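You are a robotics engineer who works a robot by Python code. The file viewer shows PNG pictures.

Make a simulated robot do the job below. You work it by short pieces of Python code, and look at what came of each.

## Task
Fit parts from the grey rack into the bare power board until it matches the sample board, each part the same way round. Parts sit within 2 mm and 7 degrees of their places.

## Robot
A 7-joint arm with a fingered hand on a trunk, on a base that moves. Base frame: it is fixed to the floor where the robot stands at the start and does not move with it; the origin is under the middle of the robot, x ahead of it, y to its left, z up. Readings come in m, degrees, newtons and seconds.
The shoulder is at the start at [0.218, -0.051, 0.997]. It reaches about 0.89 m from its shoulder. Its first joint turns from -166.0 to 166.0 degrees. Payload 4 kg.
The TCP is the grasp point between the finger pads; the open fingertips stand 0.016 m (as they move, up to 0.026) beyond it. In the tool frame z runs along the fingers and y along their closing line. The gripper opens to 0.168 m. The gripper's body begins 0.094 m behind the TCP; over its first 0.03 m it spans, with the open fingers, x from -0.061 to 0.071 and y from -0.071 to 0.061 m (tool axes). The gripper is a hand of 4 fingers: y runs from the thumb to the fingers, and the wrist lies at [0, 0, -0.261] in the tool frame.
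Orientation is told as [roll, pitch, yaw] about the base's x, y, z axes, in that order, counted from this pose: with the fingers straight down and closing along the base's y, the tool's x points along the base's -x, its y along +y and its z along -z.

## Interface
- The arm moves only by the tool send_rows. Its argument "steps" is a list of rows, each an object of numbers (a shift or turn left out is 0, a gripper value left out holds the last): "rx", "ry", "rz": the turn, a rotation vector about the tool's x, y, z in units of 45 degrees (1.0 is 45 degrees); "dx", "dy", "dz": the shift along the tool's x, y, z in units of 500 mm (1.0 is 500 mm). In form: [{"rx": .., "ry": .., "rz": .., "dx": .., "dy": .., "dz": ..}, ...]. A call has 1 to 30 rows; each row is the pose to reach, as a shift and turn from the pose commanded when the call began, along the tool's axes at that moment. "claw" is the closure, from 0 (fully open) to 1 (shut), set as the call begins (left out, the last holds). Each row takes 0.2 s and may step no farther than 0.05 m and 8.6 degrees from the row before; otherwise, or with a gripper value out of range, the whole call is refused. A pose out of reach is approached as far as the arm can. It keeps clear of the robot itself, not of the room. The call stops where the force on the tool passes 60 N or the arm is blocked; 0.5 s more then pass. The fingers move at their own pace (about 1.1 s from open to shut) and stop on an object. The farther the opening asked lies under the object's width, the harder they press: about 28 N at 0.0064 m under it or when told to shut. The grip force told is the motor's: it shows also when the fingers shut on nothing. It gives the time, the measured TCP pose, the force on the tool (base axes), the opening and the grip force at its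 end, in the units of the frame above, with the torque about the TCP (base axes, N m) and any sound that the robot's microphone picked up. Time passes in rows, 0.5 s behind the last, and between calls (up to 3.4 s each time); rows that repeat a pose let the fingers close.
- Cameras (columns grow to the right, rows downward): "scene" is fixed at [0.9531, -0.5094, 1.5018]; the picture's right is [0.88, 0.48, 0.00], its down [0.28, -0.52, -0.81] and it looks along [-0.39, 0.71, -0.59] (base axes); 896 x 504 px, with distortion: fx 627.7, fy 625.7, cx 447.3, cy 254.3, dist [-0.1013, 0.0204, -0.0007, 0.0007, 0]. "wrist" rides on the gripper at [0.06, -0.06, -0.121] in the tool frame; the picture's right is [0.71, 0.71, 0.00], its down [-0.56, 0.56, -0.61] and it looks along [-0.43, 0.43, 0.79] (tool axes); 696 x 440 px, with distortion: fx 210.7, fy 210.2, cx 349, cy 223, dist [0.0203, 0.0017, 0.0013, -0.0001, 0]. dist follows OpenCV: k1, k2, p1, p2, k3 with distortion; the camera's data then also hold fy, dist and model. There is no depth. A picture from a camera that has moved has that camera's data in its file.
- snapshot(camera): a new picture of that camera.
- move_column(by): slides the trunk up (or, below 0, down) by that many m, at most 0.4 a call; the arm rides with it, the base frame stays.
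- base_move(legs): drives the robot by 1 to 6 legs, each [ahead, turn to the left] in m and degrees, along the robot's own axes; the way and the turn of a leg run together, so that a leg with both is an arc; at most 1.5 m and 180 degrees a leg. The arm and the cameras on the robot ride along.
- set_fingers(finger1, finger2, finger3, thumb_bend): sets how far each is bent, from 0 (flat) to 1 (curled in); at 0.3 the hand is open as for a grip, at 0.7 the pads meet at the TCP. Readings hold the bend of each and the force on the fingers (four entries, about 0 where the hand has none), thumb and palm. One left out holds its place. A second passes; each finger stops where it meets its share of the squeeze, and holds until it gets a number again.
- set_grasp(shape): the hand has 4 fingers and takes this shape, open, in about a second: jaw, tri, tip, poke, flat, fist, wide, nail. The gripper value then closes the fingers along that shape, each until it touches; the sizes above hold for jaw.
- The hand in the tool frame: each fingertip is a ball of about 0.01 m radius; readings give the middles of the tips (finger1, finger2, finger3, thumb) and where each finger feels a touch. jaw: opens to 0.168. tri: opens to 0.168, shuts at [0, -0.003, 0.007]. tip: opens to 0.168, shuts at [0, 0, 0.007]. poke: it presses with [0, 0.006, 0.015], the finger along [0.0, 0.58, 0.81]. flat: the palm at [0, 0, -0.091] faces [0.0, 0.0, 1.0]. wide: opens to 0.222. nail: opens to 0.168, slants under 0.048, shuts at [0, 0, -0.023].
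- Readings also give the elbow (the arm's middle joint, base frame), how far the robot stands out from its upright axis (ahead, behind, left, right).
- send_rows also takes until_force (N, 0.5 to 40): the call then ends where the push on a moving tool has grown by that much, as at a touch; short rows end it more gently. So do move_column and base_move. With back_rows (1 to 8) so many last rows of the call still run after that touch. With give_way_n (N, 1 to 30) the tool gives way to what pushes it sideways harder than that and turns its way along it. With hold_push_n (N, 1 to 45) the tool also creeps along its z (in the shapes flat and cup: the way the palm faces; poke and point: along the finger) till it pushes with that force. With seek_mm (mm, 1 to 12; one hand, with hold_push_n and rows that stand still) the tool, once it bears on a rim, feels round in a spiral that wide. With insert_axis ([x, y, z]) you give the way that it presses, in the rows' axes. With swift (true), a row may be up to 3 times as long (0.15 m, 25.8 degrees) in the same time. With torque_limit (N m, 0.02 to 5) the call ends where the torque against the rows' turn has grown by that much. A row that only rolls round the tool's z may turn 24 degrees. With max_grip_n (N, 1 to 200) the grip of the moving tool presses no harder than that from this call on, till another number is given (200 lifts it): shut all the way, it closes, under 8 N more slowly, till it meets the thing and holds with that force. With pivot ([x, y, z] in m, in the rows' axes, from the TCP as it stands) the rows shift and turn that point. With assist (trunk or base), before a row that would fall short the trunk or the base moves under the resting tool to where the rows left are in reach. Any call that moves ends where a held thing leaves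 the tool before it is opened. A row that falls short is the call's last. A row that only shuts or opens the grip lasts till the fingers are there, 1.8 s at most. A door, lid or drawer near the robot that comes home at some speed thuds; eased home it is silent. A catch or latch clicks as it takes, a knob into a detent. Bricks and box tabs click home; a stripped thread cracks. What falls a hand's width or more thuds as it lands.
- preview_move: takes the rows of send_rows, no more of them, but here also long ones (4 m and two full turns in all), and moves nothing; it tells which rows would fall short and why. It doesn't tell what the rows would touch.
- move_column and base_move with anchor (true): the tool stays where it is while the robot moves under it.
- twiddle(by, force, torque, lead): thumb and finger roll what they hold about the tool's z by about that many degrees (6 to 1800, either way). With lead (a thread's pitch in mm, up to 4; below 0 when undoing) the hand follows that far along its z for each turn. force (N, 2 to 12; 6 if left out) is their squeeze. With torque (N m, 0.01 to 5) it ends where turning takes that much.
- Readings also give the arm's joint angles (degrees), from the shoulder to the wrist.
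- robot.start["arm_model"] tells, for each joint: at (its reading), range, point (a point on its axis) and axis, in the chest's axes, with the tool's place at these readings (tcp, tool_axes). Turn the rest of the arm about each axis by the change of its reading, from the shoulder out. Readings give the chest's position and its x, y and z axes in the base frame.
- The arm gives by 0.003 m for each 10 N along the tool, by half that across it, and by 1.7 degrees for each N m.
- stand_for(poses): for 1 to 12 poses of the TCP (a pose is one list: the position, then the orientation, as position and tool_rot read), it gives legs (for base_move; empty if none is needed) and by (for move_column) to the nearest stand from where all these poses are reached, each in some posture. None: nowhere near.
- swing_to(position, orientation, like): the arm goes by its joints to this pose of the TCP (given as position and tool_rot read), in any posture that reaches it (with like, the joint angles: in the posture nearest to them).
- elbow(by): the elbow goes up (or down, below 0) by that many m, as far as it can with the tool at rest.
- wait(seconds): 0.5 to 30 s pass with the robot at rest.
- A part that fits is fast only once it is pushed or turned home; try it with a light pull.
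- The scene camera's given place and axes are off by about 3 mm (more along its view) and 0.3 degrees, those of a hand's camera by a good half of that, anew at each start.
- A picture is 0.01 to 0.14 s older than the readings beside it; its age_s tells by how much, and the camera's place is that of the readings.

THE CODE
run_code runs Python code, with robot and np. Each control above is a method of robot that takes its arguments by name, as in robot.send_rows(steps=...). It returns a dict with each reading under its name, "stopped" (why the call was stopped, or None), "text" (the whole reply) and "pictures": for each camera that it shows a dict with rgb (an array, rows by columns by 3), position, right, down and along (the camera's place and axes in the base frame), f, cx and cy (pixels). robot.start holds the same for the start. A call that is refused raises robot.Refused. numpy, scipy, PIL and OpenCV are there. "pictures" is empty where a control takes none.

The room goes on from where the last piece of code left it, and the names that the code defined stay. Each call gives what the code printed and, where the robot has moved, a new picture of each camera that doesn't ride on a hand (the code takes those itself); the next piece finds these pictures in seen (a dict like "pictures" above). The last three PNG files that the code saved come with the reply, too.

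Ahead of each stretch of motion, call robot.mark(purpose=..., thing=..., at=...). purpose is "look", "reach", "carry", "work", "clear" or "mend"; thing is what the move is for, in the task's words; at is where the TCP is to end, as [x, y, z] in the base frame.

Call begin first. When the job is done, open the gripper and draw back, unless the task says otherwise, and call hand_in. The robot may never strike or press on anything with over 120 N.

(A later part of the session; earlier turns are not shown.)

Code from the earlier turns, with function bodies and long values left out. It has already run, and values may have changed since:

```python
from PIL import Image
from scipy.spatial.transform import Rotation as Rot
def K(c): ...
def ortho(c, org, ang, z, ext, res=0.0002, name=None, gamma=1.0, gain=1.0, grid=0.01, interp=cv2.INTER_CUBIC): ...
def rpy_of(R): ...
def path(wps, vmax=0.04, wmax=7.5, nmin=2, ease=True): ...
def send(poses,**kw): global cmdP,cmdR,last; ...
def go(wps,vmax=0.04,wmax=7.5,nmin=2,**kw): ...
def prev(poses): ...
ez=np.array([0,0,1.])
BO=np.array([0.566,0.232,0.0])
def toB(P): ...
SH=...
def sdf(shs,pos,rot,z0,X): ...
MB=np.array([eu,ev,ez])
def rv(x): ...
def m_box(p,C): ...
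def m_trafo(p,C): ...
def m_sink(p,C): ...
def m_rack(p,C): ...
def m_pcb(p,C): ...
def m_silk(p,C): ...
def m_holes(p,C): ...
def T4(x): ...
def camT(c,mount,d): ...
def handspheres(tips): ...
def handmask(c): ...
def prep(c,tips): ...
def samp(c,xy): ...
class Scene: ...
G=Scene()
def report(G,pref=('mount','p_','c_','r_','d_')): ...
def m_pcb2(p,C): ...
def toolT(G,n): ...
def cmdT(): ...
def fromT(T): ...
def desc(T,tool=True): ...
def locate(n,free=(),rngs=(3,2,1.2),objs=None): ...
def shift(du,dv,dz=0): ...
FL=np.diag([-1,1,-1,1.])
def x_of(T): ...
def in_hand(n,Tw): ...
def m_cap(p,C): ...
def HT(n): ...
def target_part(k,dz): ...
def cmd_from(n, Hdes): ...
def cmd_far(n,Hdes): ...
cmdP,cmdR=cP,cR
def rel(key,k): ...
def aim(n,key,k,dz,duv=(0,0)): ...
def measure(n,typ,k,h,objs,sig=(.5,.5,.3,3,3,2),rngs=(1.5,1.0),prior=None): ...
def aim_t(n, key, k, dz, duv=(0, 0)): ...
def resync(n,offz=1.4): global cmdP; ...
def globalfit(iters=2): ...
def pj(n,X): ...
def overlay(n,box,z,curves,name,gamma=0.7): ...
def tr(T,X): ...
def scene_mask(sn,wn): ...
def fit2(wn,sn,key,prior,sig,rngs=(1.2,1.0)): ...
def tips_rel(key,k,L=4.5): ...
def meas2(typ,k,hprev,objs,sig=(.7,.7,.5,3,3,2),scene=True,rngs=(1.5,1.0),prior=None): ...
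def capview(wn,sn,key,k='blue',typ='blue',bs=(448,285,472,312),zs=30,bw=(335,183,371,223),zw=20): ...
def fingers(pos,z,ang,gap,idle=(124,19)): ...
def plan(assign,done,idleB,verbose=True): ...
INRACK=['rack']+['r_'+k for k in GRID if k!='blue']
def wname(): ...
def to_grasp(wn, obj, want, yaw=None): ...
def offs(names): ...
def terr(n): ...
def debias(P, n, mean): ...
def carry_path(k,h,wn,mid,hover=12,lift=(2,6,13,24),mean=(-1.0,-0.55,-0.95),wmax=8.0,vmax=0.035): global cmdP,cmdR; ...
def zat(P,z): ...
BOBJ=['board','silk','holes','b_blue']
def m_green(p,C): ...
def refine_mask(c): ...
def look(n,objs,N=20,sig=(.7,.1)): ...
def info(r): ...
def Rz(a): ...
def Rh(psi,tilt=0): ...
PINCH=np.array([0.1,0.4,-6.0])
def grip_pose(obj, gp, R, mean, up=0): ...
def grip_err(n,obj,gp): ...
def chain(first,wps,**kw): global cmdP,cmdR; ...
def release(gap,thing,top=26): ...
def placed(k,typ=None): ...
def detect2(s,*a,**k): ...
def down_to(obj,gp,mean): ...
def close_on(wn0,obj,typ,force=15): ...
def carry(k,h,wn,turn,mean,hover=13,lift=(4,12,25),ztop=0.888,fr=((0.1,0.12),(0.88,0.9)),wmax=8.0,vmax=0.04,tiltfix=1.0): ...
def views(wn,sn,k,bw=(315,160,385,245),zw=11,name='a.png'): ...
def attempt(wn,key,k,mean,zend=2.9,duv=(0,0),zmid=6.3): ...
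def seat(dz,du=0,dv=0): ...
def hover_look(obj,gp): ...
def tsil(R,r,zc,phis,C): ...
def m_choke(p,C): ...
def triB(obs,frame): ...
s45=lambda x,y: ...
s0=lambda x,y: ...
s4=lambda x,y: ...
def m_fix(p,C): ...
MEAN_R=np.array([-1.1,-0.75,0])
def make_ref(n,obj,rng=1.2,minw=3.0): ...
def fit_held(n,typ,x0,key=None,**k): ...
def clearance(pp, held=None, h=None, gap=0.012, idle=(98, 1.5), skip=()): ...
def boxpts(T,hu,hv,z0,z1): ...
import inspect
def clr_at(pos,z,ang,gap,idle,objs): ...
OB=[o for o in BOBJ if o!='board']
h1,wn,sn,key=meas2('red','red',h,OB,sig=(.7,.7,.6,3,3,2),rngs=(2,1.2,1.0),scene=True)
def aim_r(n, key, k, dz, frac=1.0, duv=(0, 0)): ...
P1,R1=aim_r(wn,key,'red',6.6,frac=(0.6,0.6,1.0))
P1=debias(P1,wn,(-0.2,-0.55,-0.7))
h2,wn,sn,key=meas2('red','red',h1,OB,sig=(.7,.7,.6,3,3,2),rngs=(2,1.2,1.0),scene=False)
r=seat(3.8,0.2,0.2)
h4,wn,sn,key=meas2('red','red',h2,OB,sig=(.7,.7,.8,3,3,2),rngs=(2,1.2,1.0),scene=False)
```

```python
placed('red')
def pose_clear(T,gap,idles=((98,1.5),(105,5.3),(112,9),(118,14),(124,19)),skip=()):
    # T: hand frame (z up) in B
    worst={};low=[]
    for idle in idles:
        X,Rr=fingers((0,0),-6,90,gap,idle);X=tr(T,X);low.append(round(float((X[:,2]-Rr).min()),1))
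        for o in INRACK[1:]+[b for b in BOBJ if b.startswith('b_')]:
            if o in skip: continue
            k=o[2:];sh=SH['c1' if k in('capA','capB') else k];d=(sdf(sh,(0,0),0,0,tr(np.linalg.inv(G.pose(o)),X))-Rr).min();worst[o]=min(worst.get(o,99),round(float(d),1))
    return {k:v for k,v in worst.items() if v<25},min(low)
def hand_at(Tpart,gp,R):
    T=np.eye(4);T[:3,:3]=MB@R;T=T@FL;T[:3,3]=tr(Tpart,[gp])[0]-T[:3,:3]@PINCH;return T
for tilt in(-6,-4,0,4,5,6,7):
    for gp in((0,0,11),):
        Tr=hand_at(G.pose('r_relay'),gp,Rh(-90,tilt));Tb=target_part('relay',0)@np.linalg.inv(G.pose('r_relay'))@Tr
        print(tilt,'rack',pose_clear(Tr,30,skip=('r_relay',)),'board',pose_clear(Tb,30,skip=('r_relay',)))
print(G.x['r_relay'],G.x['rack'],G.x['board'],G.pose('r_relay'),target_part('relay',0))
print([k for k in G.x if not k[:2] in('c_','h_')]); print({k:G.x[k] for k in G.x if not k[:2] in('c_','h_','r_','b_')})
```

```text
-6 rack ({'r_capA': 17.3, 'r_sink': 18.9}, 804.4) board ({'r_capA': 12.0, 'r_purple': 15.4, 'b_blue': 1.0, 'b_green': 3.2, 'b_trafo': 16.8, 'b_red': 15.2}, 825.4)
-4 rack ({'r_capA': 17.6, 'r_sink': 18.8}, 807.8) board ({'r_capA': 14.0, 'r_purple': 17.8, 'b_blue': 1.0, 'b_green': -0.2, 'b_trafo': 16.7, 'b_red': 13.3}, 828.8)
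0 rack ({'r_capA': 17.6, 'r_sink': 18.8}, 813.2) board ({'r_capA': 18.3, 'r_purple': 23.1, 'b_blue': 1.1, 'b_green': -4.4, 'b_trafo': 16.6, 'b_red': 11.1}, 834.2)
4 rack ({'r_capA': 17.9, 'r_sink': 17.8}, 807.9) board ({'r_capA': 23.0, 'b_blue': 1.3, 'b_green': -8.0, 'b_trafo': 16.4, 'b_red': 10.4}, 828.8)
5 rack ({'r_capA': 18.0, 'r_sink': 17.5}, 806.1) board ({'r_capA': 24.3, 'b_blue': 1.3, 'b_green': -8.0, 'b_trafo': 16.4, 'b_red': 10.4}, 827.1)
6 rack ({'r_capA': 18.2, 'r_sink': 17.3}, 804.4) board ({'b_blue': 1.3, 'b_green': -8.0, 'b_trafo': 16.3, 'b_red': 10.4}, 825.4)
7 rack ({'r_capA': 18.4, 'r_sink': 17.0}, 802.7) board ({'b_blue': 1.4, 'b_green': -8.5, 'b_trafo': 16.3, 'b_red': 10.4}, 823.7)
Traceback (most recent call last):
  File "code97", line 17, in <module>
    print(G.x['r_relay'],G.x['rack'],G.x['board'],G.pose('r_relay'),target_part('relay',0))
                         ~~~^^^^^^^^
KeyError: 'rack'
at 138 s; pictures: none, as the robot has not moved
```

```python
print([k for k in G.x if not k[:2] in('c_','h_')])
for k in G.x:
    if not k[:2] in('c_','h_','r_','b_'): print(k,np.round(G.x[k],2))
print(G.pose('board'));print(G.x['r_relay'])
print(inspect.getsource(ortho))
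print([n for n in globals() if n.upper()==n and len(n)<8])
```

```text
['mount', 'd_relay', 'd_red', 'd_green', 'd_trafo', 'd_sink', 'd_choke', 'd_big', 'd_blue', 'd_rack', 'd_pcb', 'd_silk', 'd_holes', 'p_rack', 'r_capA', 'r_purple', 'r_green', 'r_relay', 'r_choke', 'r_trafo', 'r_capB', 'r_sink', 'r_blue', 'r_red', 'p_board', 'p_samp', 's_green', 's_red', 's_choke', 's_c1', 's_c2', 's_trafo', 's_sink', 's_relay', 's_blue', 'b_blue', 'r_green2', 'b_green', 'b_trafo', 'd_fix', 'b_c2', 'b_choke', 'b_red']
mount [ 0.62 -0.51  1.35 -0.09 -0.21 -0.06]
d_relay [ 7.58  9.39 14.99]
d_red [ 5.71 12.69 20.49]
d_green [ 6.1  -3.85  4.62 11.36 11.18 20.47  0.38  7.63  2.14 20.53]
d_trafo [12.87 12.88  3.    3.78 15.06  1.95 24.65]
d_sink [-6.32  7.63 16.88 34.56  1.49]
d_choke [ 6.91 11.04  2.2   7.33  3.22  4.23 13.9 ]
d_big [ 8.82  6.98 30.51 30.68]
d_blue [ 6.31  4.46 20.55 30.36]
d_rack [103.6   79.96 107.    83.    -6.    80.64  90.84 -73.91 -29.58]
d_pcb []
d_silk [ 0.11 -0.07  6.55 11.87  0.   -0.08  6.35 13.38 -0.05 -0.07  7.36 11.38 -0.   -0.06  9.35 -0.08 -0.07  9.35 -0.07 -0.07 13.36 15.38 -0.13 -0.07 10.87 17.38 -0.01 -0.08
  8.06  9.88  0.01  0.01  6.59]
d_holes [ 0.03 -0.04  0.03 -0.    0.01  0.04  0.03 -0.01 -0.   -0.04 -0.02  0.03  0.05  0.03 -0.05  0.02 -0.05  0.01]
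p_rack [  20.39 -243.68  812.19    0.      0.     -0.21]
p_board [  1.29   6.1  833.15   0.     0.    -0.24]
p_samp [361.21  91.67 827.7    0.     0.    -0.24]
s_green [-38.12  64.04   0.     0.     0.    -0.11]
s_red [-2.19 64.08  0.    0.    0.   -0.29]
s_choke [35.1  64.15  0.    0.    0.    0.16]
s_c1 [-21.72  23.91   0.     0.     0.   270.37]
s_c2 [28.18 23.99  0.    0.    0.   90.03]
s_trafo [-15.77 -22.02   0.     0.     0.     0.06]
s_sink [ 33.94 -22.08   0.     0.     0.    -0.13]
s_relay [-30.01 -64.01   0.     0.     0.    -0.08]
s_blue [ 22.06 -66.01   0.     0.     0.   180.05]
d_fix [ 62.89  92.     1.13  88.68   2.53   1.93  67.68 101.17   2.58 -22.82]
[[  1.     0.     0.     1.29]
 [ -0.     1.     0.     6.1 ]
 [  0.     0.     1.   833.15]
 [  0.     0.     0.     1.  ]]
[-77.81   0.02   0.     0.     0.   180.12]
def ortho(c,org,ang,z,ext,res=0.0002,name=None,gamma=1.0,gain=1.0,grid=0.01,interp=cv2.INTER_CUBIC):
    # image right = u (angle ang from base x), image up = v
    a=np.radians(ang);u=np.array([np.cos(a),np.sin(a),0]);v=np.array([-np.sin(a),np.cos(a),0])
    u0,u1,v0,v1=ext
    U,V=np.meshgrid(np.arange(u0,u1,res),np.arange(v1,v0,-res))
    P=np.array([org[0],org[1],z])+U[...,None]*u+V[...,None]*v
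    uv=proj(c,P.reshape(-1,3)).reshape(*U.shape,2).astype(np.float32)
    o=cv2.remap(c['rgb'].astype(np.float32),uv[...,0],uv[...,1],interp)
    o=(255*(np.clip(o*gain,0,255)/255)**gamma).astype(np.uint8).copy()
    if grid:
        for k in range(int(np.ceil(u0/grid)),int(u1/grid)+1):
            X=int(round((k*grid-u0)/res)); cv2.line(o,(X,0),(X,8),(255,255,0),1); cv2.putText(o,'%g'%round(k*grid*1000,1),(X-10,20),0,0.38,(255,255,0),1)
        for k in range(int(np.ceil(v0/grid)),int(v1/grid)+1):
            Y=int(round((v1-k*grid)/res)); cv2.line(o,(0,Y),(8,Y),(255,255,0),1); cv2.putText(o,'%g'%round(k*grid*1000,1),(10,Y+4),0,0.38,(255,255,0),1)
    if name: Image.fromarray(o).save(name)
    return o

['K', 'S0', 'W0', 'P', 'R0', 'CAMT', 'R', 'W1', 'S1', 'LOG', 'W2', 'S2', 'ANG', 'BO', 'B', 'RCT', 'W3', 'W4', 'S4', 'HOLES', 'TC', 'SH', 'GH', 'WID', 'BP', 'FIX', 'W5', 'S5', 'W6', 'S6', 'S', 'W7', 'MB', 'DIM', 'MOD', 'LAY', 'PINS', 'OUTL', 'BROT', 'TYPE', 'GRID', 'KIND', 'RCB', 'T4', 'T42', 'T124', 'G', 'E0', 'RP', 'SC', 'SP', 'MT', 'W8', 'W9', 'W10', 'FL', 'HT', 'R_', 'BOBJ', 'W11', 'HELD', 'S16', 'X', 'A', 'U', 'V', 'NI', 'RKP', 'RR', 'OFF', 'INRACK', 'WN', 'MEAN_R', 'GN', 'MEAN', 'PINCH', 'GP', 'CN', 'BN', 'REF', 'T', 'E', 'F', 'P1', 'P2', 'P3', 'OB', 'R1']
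at 138 s; pictures: none, as the robot has not moved
```

```python
r=release(0.033,'red film capacitor',30)
wn=wname();c=look(wn,BOBJ);print(wn,locate(wn,objs=[o for o in BOBJ if o!='board']))
Image.fromarray(G.draw(wn,(290,130,420,250),9,None)).save('a.png')
GP=(0,0,11.5)
Rg=Rh(-90.1,-4.5);Ph=grip_pose('r_relay',GP,Rg,MEAN_R,24)
p0=cmdP.copy();R_=cmdR.copy();mid=lambda t:R_@rv(Rot.from_matrix(R_.T@Rg).as_rotvec(degrees=True)*t)
wps=[(zat(p0+(Ph-p0)*0.08,0.893),mid(0.1)),(zat(p0+(Ph-p0)*0.55,0.893),mid(0.6)),(zat(p0+(Ph-p0)*0.94,0.876),mid(0.97)),(Ph,Rg)]
pp=path(wps);print(len(pp),toB(Ph),clearance(pp,None,None,0.033,(124,19)))
prev(pp)
```

```text
None 139.4 F [0.2, 0.7, -0.6] [] [0.0005, 0.0244, 0.0055] [0.0, -0.026, 0.0059] 0.0
W65 (104, 0.181)
15 [ -56.46 -242.18    0.85] {'r_capA': 24.5, 'r_purple': 37.2, 'r_relay': 17.5, 'r_sink': 33.6, 'b_blue': 30.7, 'b_green': 28.0, 'b_trafo': 20.4, 'b_c2': 17.5, 'b_choke': 31.9, 'b_red': 17.5}
every row is in reach
fingertips at the last pose, as now bent (base frame): [[0.537, 0.104, 0.857], [0.588, -0.012, 0.848], [0.59, -0.137, 0.875], [0.539, -0.023, 0.848]]
at 139 s; pictures: scene, a.png
```

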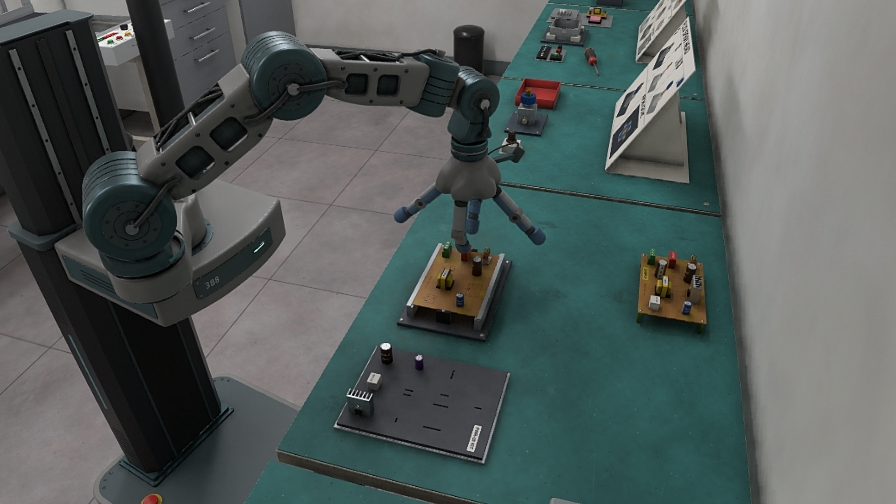

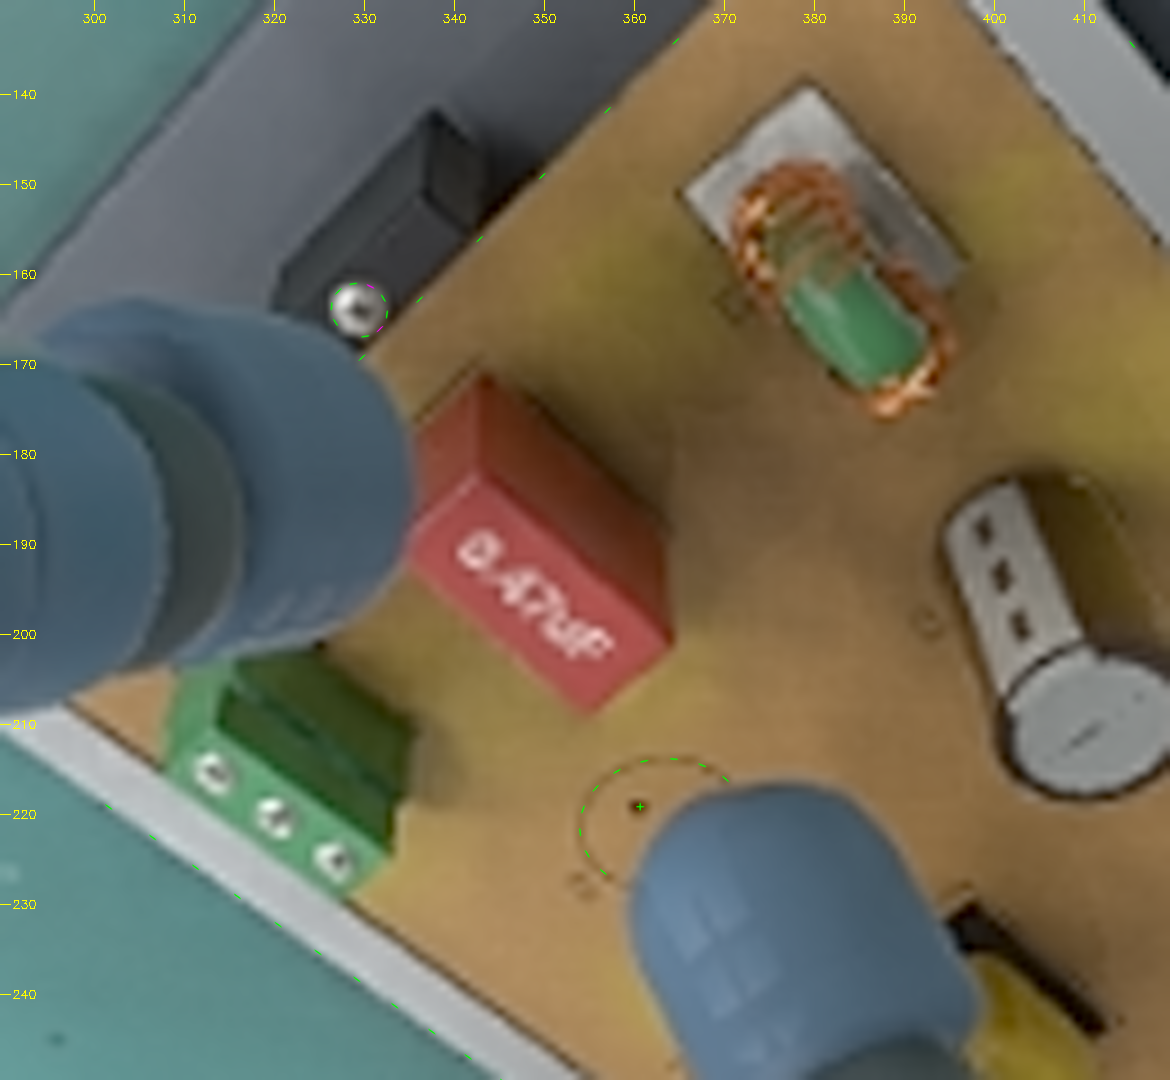

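```python
robot.mark(purpose='reach',thing='relay',at=[float(a) for a in Ph-ez*0.024])
r=send(pp);info(r)
wn=hover_look('r_relay',GP)
Image.fromarray(G.draw(wn,(290,130,420,250),9,None)).save('a.png')
# can the half turn to the board be made?
Tr=hand_at(G.pose('r_relay'),GP,cmdR);Tb=target_part('relay',0)@np.linalg.inv(G.pose('r_relay'))@Tr
Pe=BO+MB.T@Tb[:3,3]/1000;p0=cmdP.copy()
test=[(zat(p0+(Pe-p0)*a,z),Rz(180*a)@cmdR) for a,z in((0.1,0.89),(0.3,0.89),(0.5,0.89),(0.7,0.89),(0.9,0.89),(1,0.87),(1,Pe[2]),(1.0,Pe[2]-0.003))]
prev(test);print([l for l in r['text'].split('\n') if 'joint' in l])
```

```text
None 142.9 F [-0.5, 0.0, 0.1] [] [0.0005, 0.0244, 0.0055] [0.0, -0.026, 0.0059] 0.0
W66 (274, 0.182) est-cmd [ 0.71  0.22 -0.99 -0.22  0.16 -0.02] [ -0.84  -1.73 -23.01]
every row is in reach
fingertips at the last pose, as now bent (base frame): [[0.578, 0.047, 0.85], [0.527, 0.163, 0.841], [0.524, 0.288, 0.868], [0.576, 0.174, 0.841]]
['joint angles: [75.9, -100.2, 34.3, 97.5, 6.3, 49.1, 7.2]', "joints allow a turn about the tool's z of: [170.0, -180.0]"]
at 143 s; pictures: scene, a.png
```

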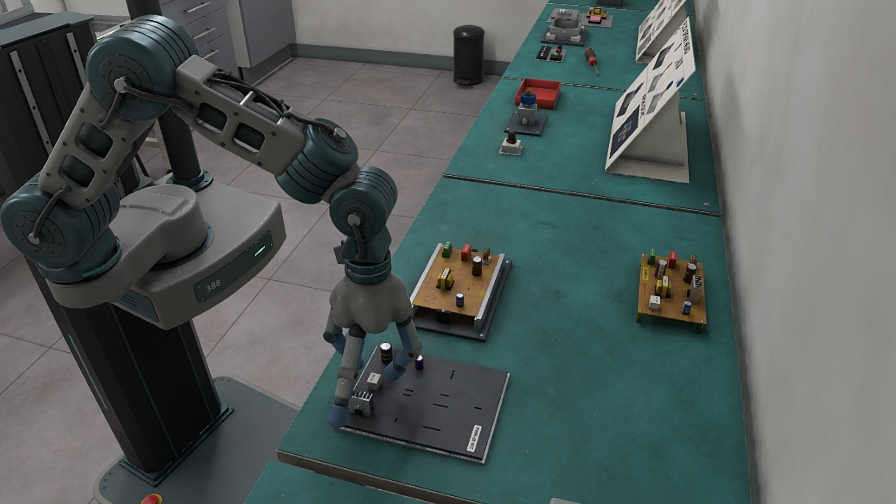

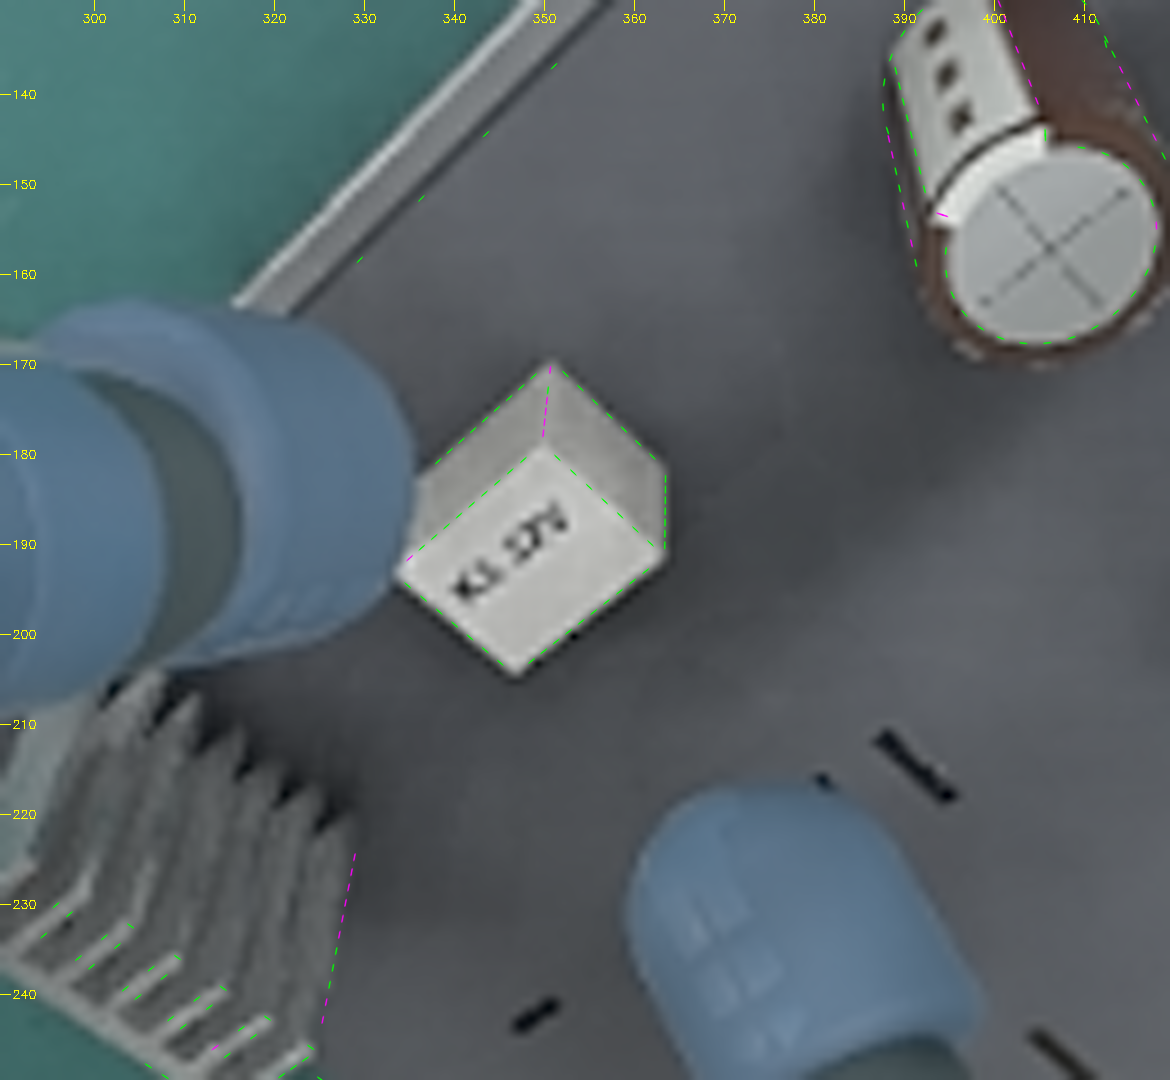

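```python
wn,e=down_to('r_relay',GP,(-0.5,-0.4,-0.8))
Image.fromarray(G.draw(wn,(300,160,400,260),10,None)).save('a.png')
```

```text
None 144.2 F [0.0, -1.0, 0.0] [] [0.0005, 0.0244, 0.0055] [0.0, -0.026, 0.0059] 0.2
W67 (277, 0.208) est-cmd [-0.4  -1.05 -1.62 -0.34  0.1  -0.21] grip err [-0.57 -0.07  0.87]
at 144 s; pictures: scene, a.png
```

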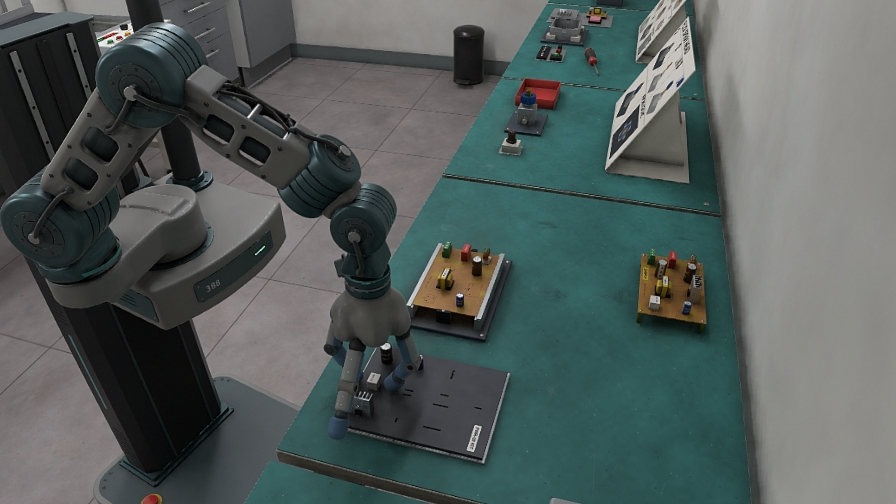

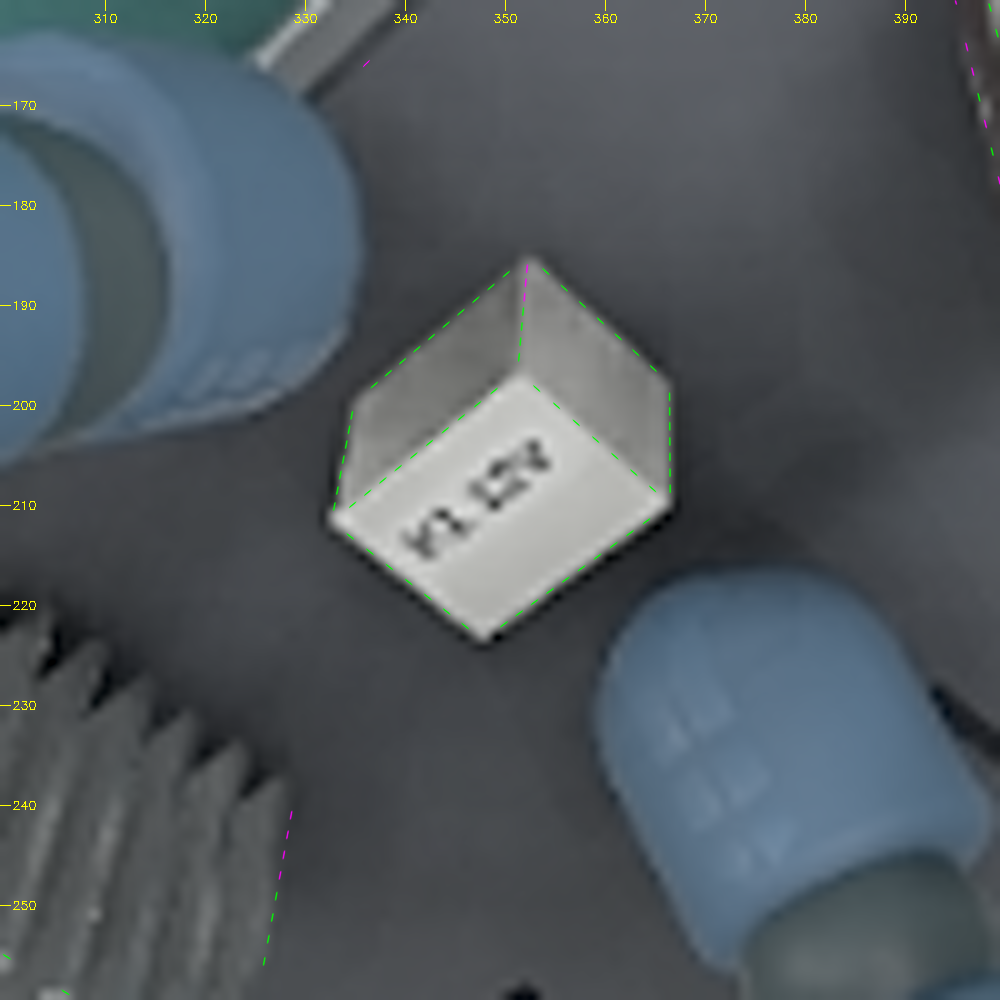

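```python
wn0=wn
h0,h,wn=close_on(wn,'r_relay','relay')
Image.fromarray(G.draw(wn,(300,160,400,260),10,None)).save('a.png')
pp=carry('relay',h,wn,180,(-0.4,-1.6,-0.3),hover=12,ztop=0.892,lift=(4,14,30),fr=((0.06,0.06),(0.95,0.93)));print(clearance(pp,True,h,gap=0.0154));prev(pp)
```

```text
before [ -1.39   0.38 -16.59  -4.61   0.27 -89.83]
None 145.7 F [0.1, 0.3, 0.1] ['mean force: [0.08, 0.03, 0.0]', 'touch: [-, [-0.0004, 0.0086, 0.006], -, [0.0006, -0.0065, 0.0061]]'] [-0.0001, 0.0143, 0.0064] [-0.0008, -0.0133, 0.0059] 15.1
[0.08, 0.68, 0.08, 0.67] [0.1, 11.1, 0.0, 0.1, 11.1, 0.0]
W68 (181, 0.252)
h_W68 [ -1.16   0.79 -16.24  -3.79   0.36 -89.57] sd [0.12 0.19 0.24 0.3  0.71 0.38] 33 0.138
in rack [-0.59  0.12  0.58  0.84  0.14  0.25]
rest of turn [0.46 0.93 0.62]
28 [-28.14 -55.93   0.86] [ -0.41  -3.58 101.88]
{'r_capA': 18.2, 'r_purple': 33.5, 'r_sink': 21.1, 'b_blue': 15.0, 'b_green': 10.9, 'b_trafo': 14.3, 'b_c2': 25.3, 'b_choke': 51.2, 'b_red': 19.1}
every row is in reach
fingertips at the last pose, as now bent (base frame): [[0.576, 0.053, 0.863], [0.536, 0.168, 0.856], [0.526, 0.287, 0.878], [0.565, 0.174, 0.856]]
at 146 s; pictures: scene, a.png
```

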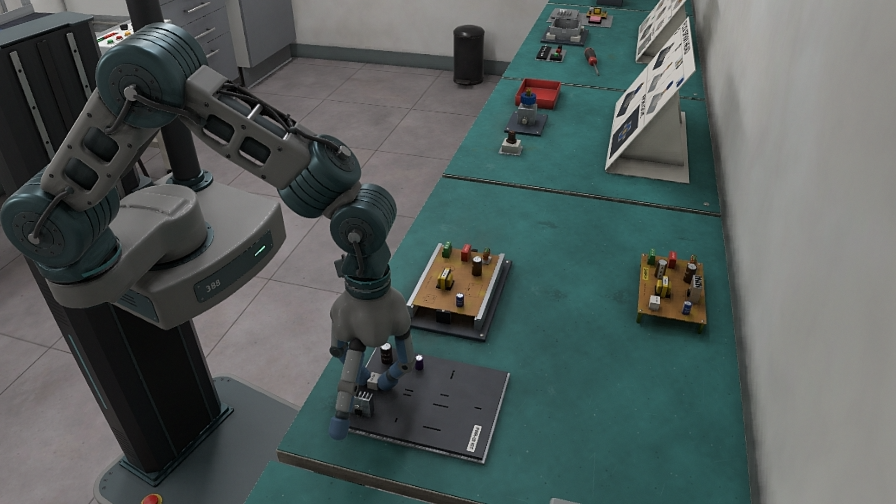

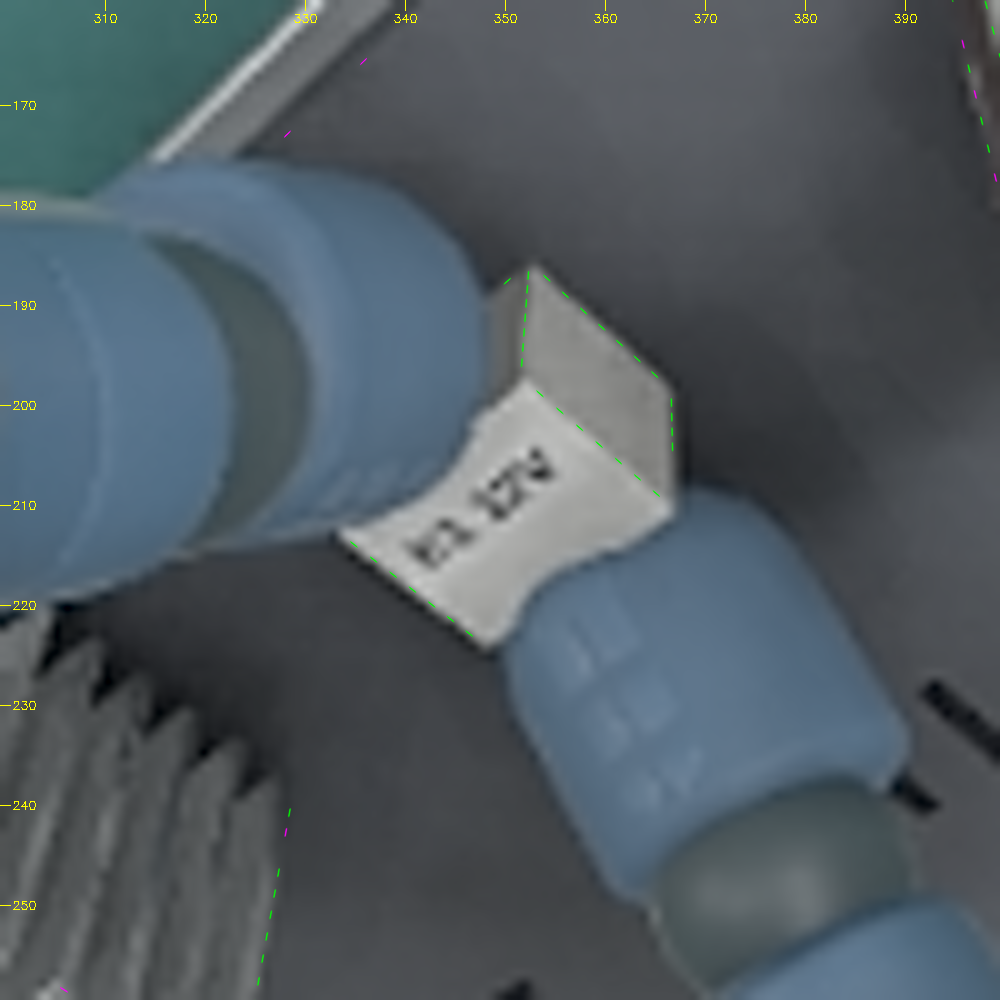

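```python
hm=h.copy();hm[3]=-4.2
pp=carry('relay',hm,wn,180,(-0.4,-1.6,-0.3),hover=11,ztop=0.892,lift=(4,14,30),fr=((0.06,0.06),(0.95,0.93)))
robot.mark(purpose='carry',thing='relay',at=[float(a) for a in pp[-1][0]-ez*0.011])
r=send(pp);info(r)
h1,wn,sn,key=meas2('relay','relay',hm,BOBJ,sig=(.7,.7,.5,2,2,2),rngs=(2,1.2,1.0),scene=True)
views(wn,sn,'relay',bw=(305,155,385,240))
```

```text
rest of turn [0.45 0.51 0.62]
28 [-28.14 -56.06   0.86] [ -0.41  -3.99 101.88]
None 151.8 F [0.8, -0.5, 0.0] ['touch: [-, [-0.0002, 0.0076, 0.0055], -, [0.0002, -0.0077, 0.0065]]'] [0.0, 0.0137, 0.0046] [0.0005, -0.0137, 0.0051] 14.6
h_W69 [ -1.18   0.6  -16.2   -5.32  -1.37 -90.37] sd [0.14 0.19 0.29 0.29 0.65 0.35] 36 0.07
   wrist only [ 0.83 -0.65 10.76 -1.48 -1.74 -1.08] (106, 0.237)
h_W69 [ -1.08   0.74 -16.42  -5.31  -1.25 -90.31] sd [0.12 0.16 0.24 0.29 0.64 0.35] [('W69', 36, 0.1), ('S69', 18, 0.32)]
W69 est-cmd [ 0.21 -2.11 -0.58 -0.07  0.36 -0.21] REL [ 0.68 -0.53 10.54 -1.47 -1.63 -1.01] tips [ 0.81 -0.65  6.04]
at 152 s; pictures: scene, a.png
```

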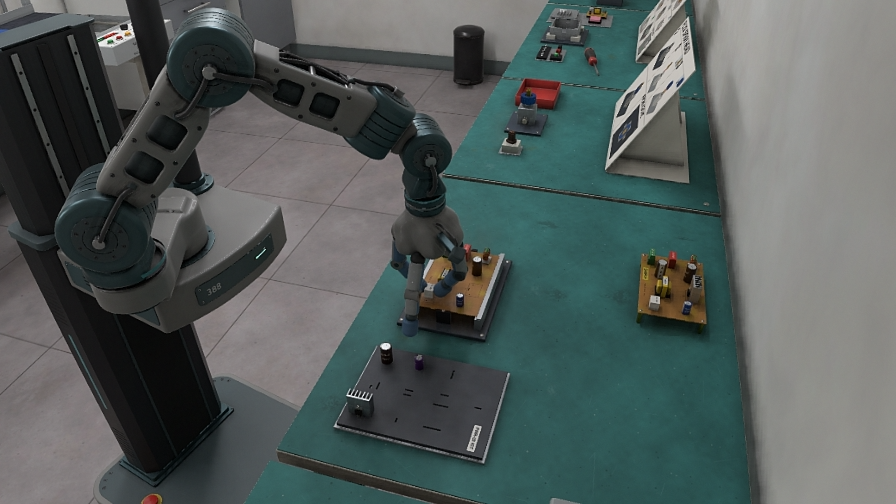

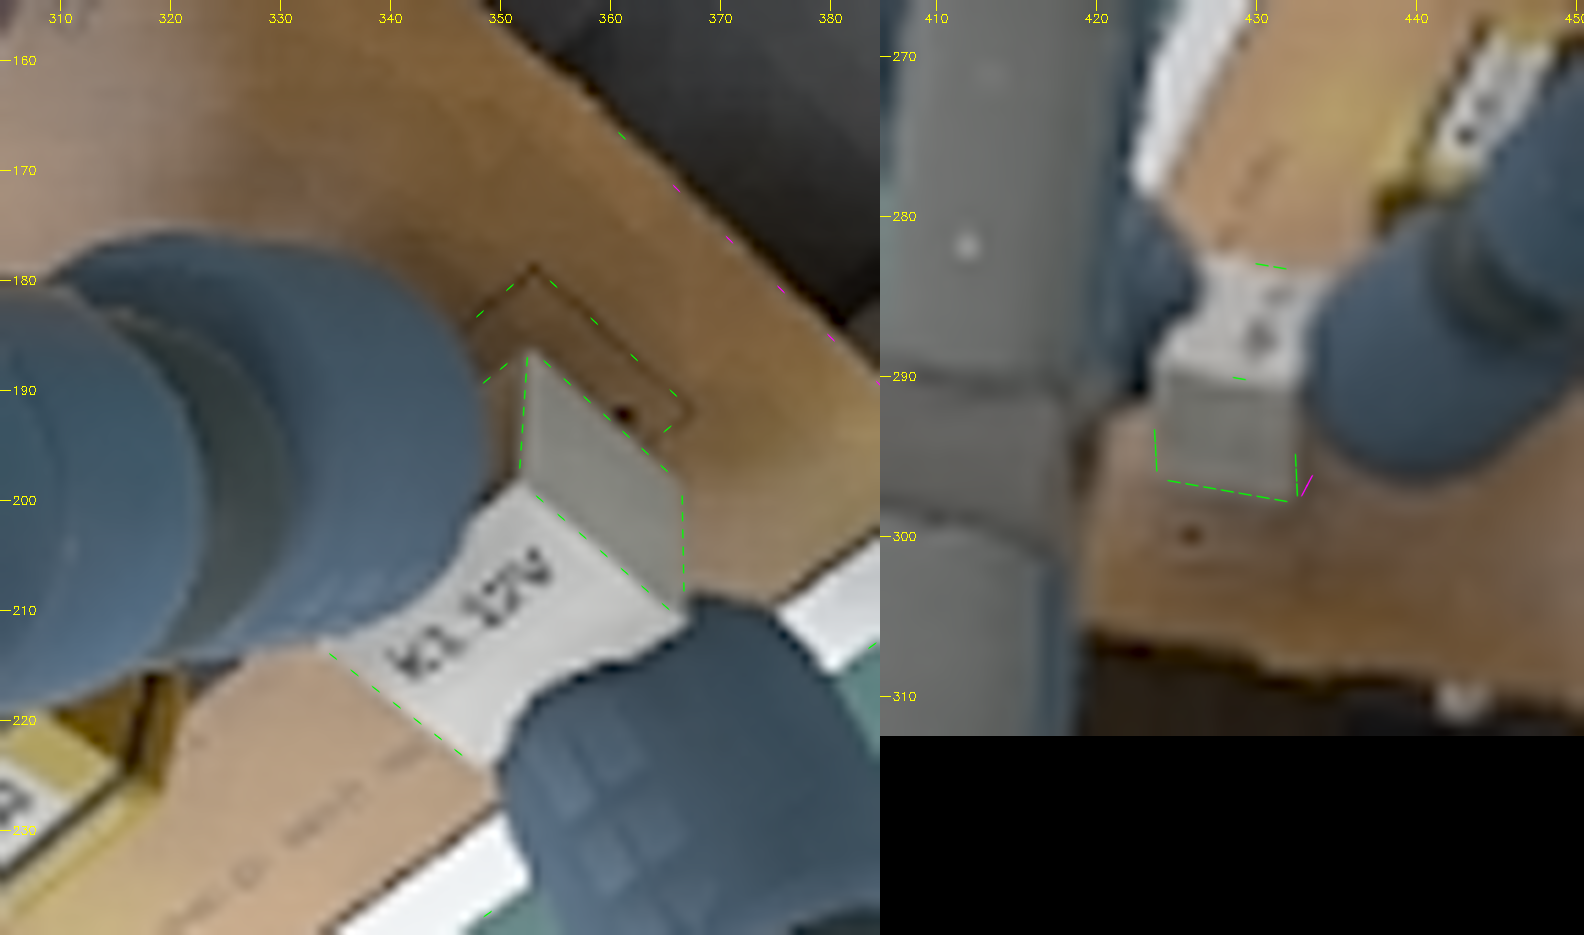

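```python
P1,R1=aim_r(wn,key,'relay',6.6,frac=(0.75,0.5,0.7));P1=debias(P1,wn,(-0.2,-2.3,-0.5))
print((toB(P1)-toB(cmdP))*[1,1,1000],rpy_of(R1))
r=go([(P1,R1)],vmax=0.003);info(r)
h2,wn,sn,key=meas2('relay','relay',h1,BOBJ,sig=(.7,.7,.5,2,2,2),rngs=(2,1.2,1.0),scene=True)
views(wn,sn,'relay',bw=(305,155,385,240))
```

```text
[-0.08  0.42 -4.03] [  0.41  -5.09 102.52]
None 153.0 F [0.2, -0.9, -0.5] ['touch: [-, [0.0, 0.0079, 0.0052], -, [-0.0001, -0.0083, 0.0051]]'] [0.0, 0.0137, 0.0046] [0.0005, -0.0137, 0.0051] 14.9
h_W70 [ -1.13   0.61 -16.25  -5.19  -1.51 -90.47] sd [0.14 0.18 0.29 0.29 0.65 0.34] 36 0.082
   wrist only [-0.37  0.36  7.02 -0.14 -1.53 -0.25] (113, 0.27)
h_W70 [ -1.13   0.62 -16.23  -5.16  -1.36 -90.46] sd [0.12 0.16 0.24 0.29 0.63 0.34] [('W70', 36, 0.09), ('S70', 16, 0.26)]
W70 est-cmd [-0.79 -1.94 -0.25 -0.55  0.26  0.07] REL [-0.38  0.35  7.04 -0.12 -1.39 -0.23] tips [-0.27  0.34  2.54]
at 153 s; pictures: scene, a.png
```

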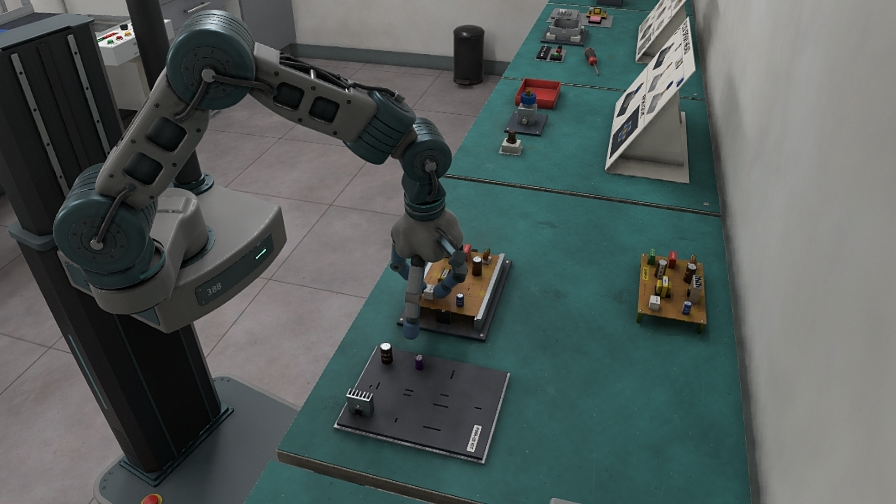

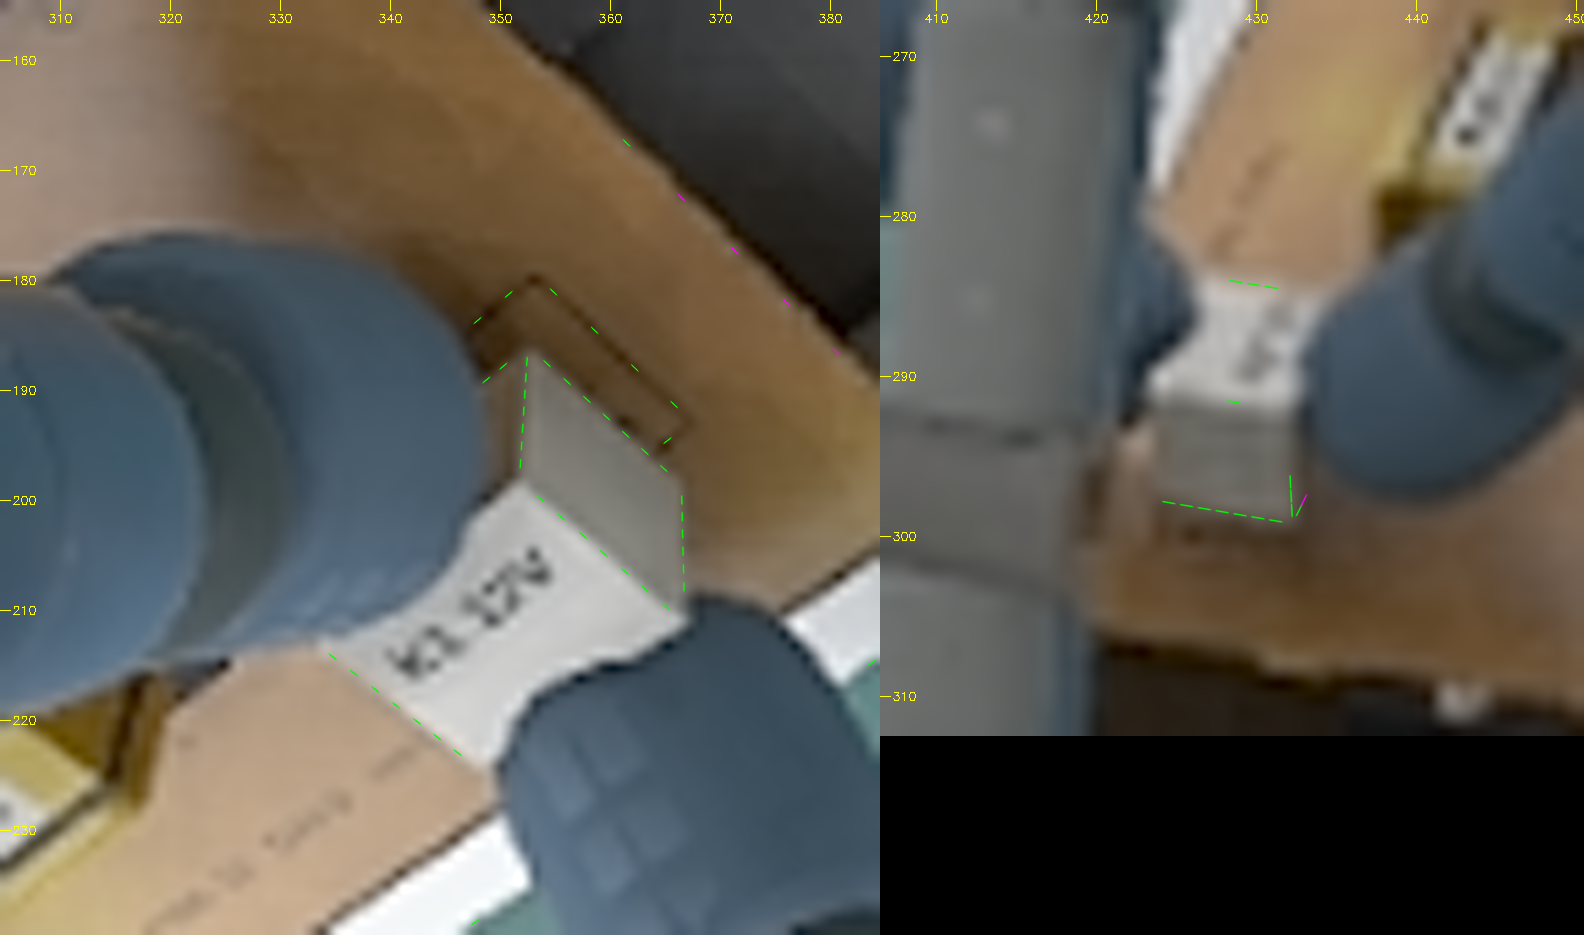

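```python
OB=[o for o in BOBJ if o!='board']
print(locate(wn,objs=OB),G.sd['c_'+wn],terr(wn),rel(key,'relay'),tips_rel(key,'relay'))
e=terr(wn);mean=e*0.65+0.35*np.array([-0.3,-2.2,-0.4])
if np.abs(tips_rel(key,'relay')[:2]).max()<0.9:
    r=attempt(wn,key,'relay',mean)
    h3,wn,sn,key=meas2('relay','relay',h2,OB,sig=(.7,.7,.8,2,2,2),rngs=(2,1.2,1.0),scene=True)
    views(wn,sn,'relay',bw=(305,155,385,240))
```

```text
(109, 0.195) [0.11 0.17 0.07 0.05 0.03 0.03] [-0.78 -2.08 -0.13] [-0.39  0.2   7.16 -0.15 -1.32 -0.25] [-0.28  0.19  2.66]
shift [ 0.13 -0.15  0.1 ] [6.3, 4.6, 2.9, 2.9, 2.9]
None 154.1 F [-0.3, -1.0, 2.6] ['mean force: [-0.12, -0.08, 1.97]', 'touch: [-, [-0.0003, 0.0076, 0.005], -, [-0.0001, -0.008, 0.0056]]'] [0.0, 0.0137, 0.0046] [-0.0001, -0.0137, 0.0062] 14.8
h_W71 [ -1.16   0.38 -15.63  -4.31  -0.67 -90.3 ] sd [0.15 0.22 0.33 0.3  0.65 0.34] 36 0.056
   wrist only [ 0.61  0.32  4.52  0.76 -0.6  -0.06] (115, 0.178)
h_W71 [ -1.17   0.34 -15.57  -4.26  -0.66 -90.31] sd [0.13 0.19 0.26 0.29 0.64 0.34] [('W71', 36, 0.08), ('S71', 15, 0.25)]
W71 est-cmd [-0.13 -1.75  0.8  -0.44  0.24  0.04] REL [ 0.65  0.3   4.58  0.82 -0.59 -0.07] tips [0.7  0.36 0.08]
at 154 s; pictures: scene, a.png
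```

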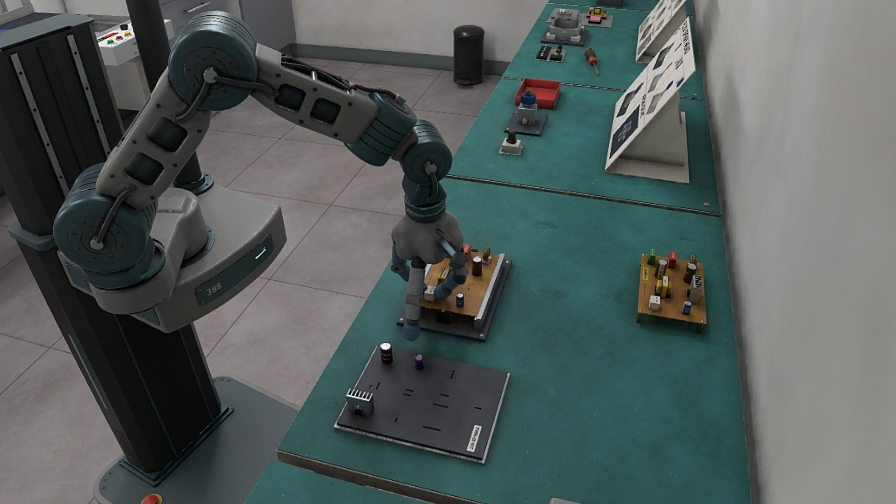

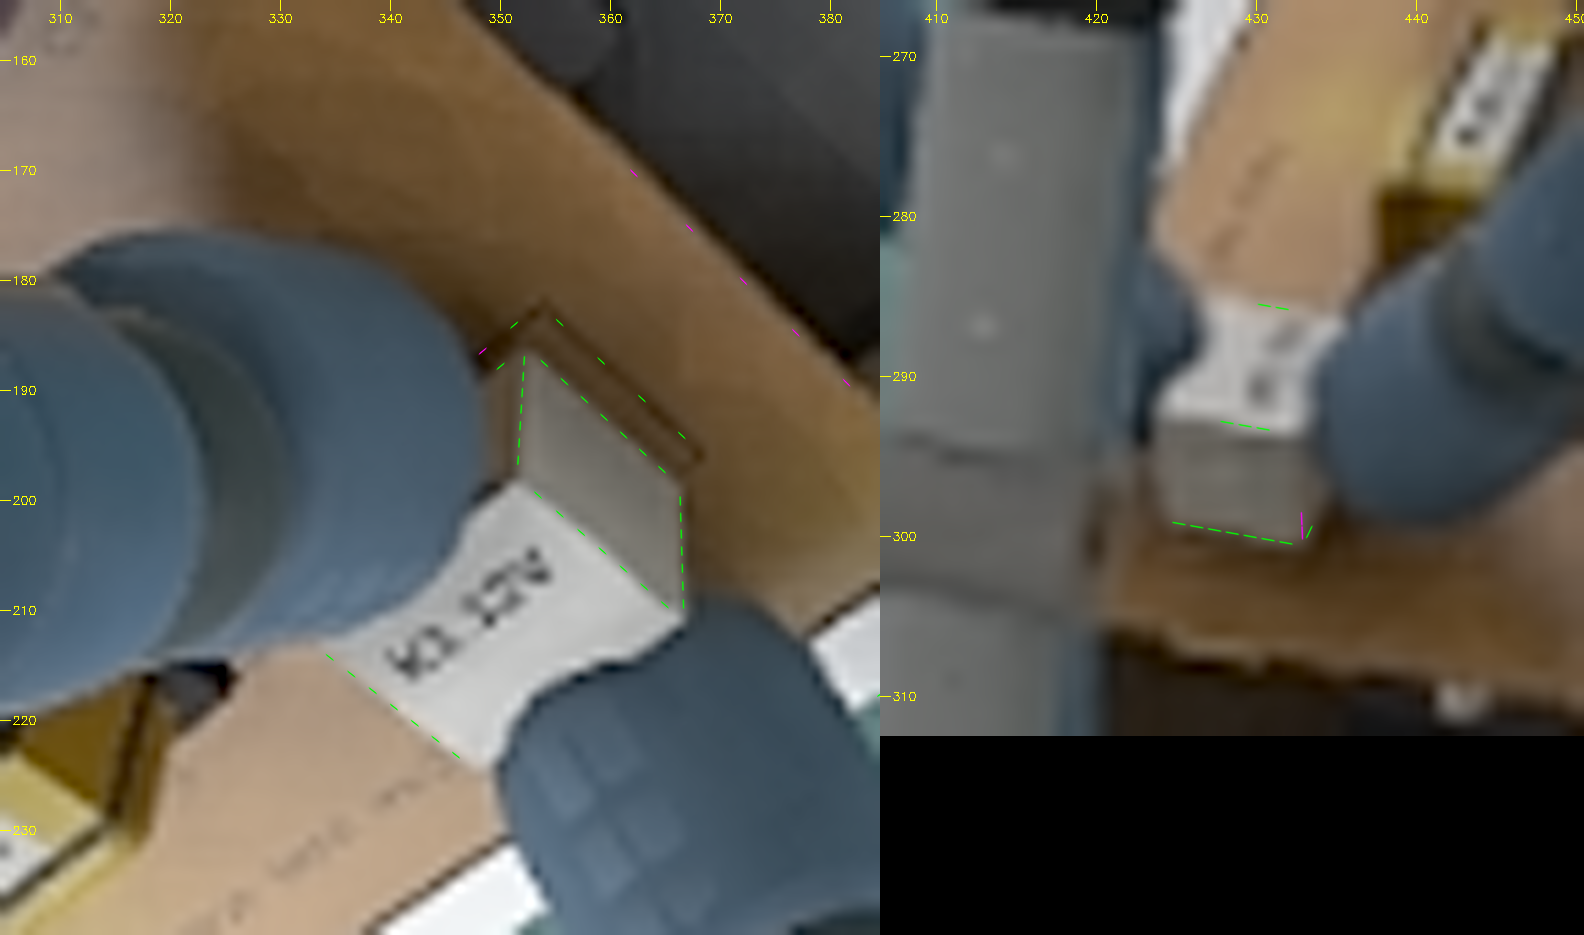

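```python
P1=shift(-0.45,-0.2,0.1);P2=shift(-0.85,-0.35,0)
robot.mark(purpose='work',thing='relay',at=[float(a) for a in P2])
r=send([(P1,cmdR),(P2,cmdR),(P2,cmdR),(P2,cmdR)]);info(r)
h3,wn,sn,key=meas2('relay','relay',h2,OB,sig=(.7,.7,.8,2,2,2),rngs=(2,1.2,1.0),scene=True)
views(wn,sn,'relay',bw=(305,155,385,240))
```

```text
None 155.0 F [0.0, 0.4, -1.0] ['mean force: [0.36, -0.04, 0.74]', 'touch: [-, [-0.0004, 0.0075, 0.0048], -, [-0.0002, -0.0085, 0.0063]]'] [0.0, 0.0137, 0.0046] [-0.0001, -0.0137, 0.0062] 15.0
h_W72 [ -1.15   0.54 -16.11  -4.93  -0.68 -90.47] sd [0.15 0.2  0.33 0.29 0.62 0.34] 37 0.077
   wrist only [-0.41  0.12  2.36  0.01 -0.2  -0.22] (114, 0.253)
h_W72 [ -1.2    0.46 -15.97  -4.89  -0.7  -90.47] sd [0.13 0.17 0.26 0.29 0.61 0.33] [('W72', 37, 0.09), ('S72', 17, 0.3)]
W72 est-cmd [-0.03 -1.61 -0.89 -0.04  0.36  0.01] REL [-0.34  0.06  2.49  0.05 -0.21 -0.22] tips [-0.32  0.06 -2.01]
at 155 s; pictures: scene, a.png
```

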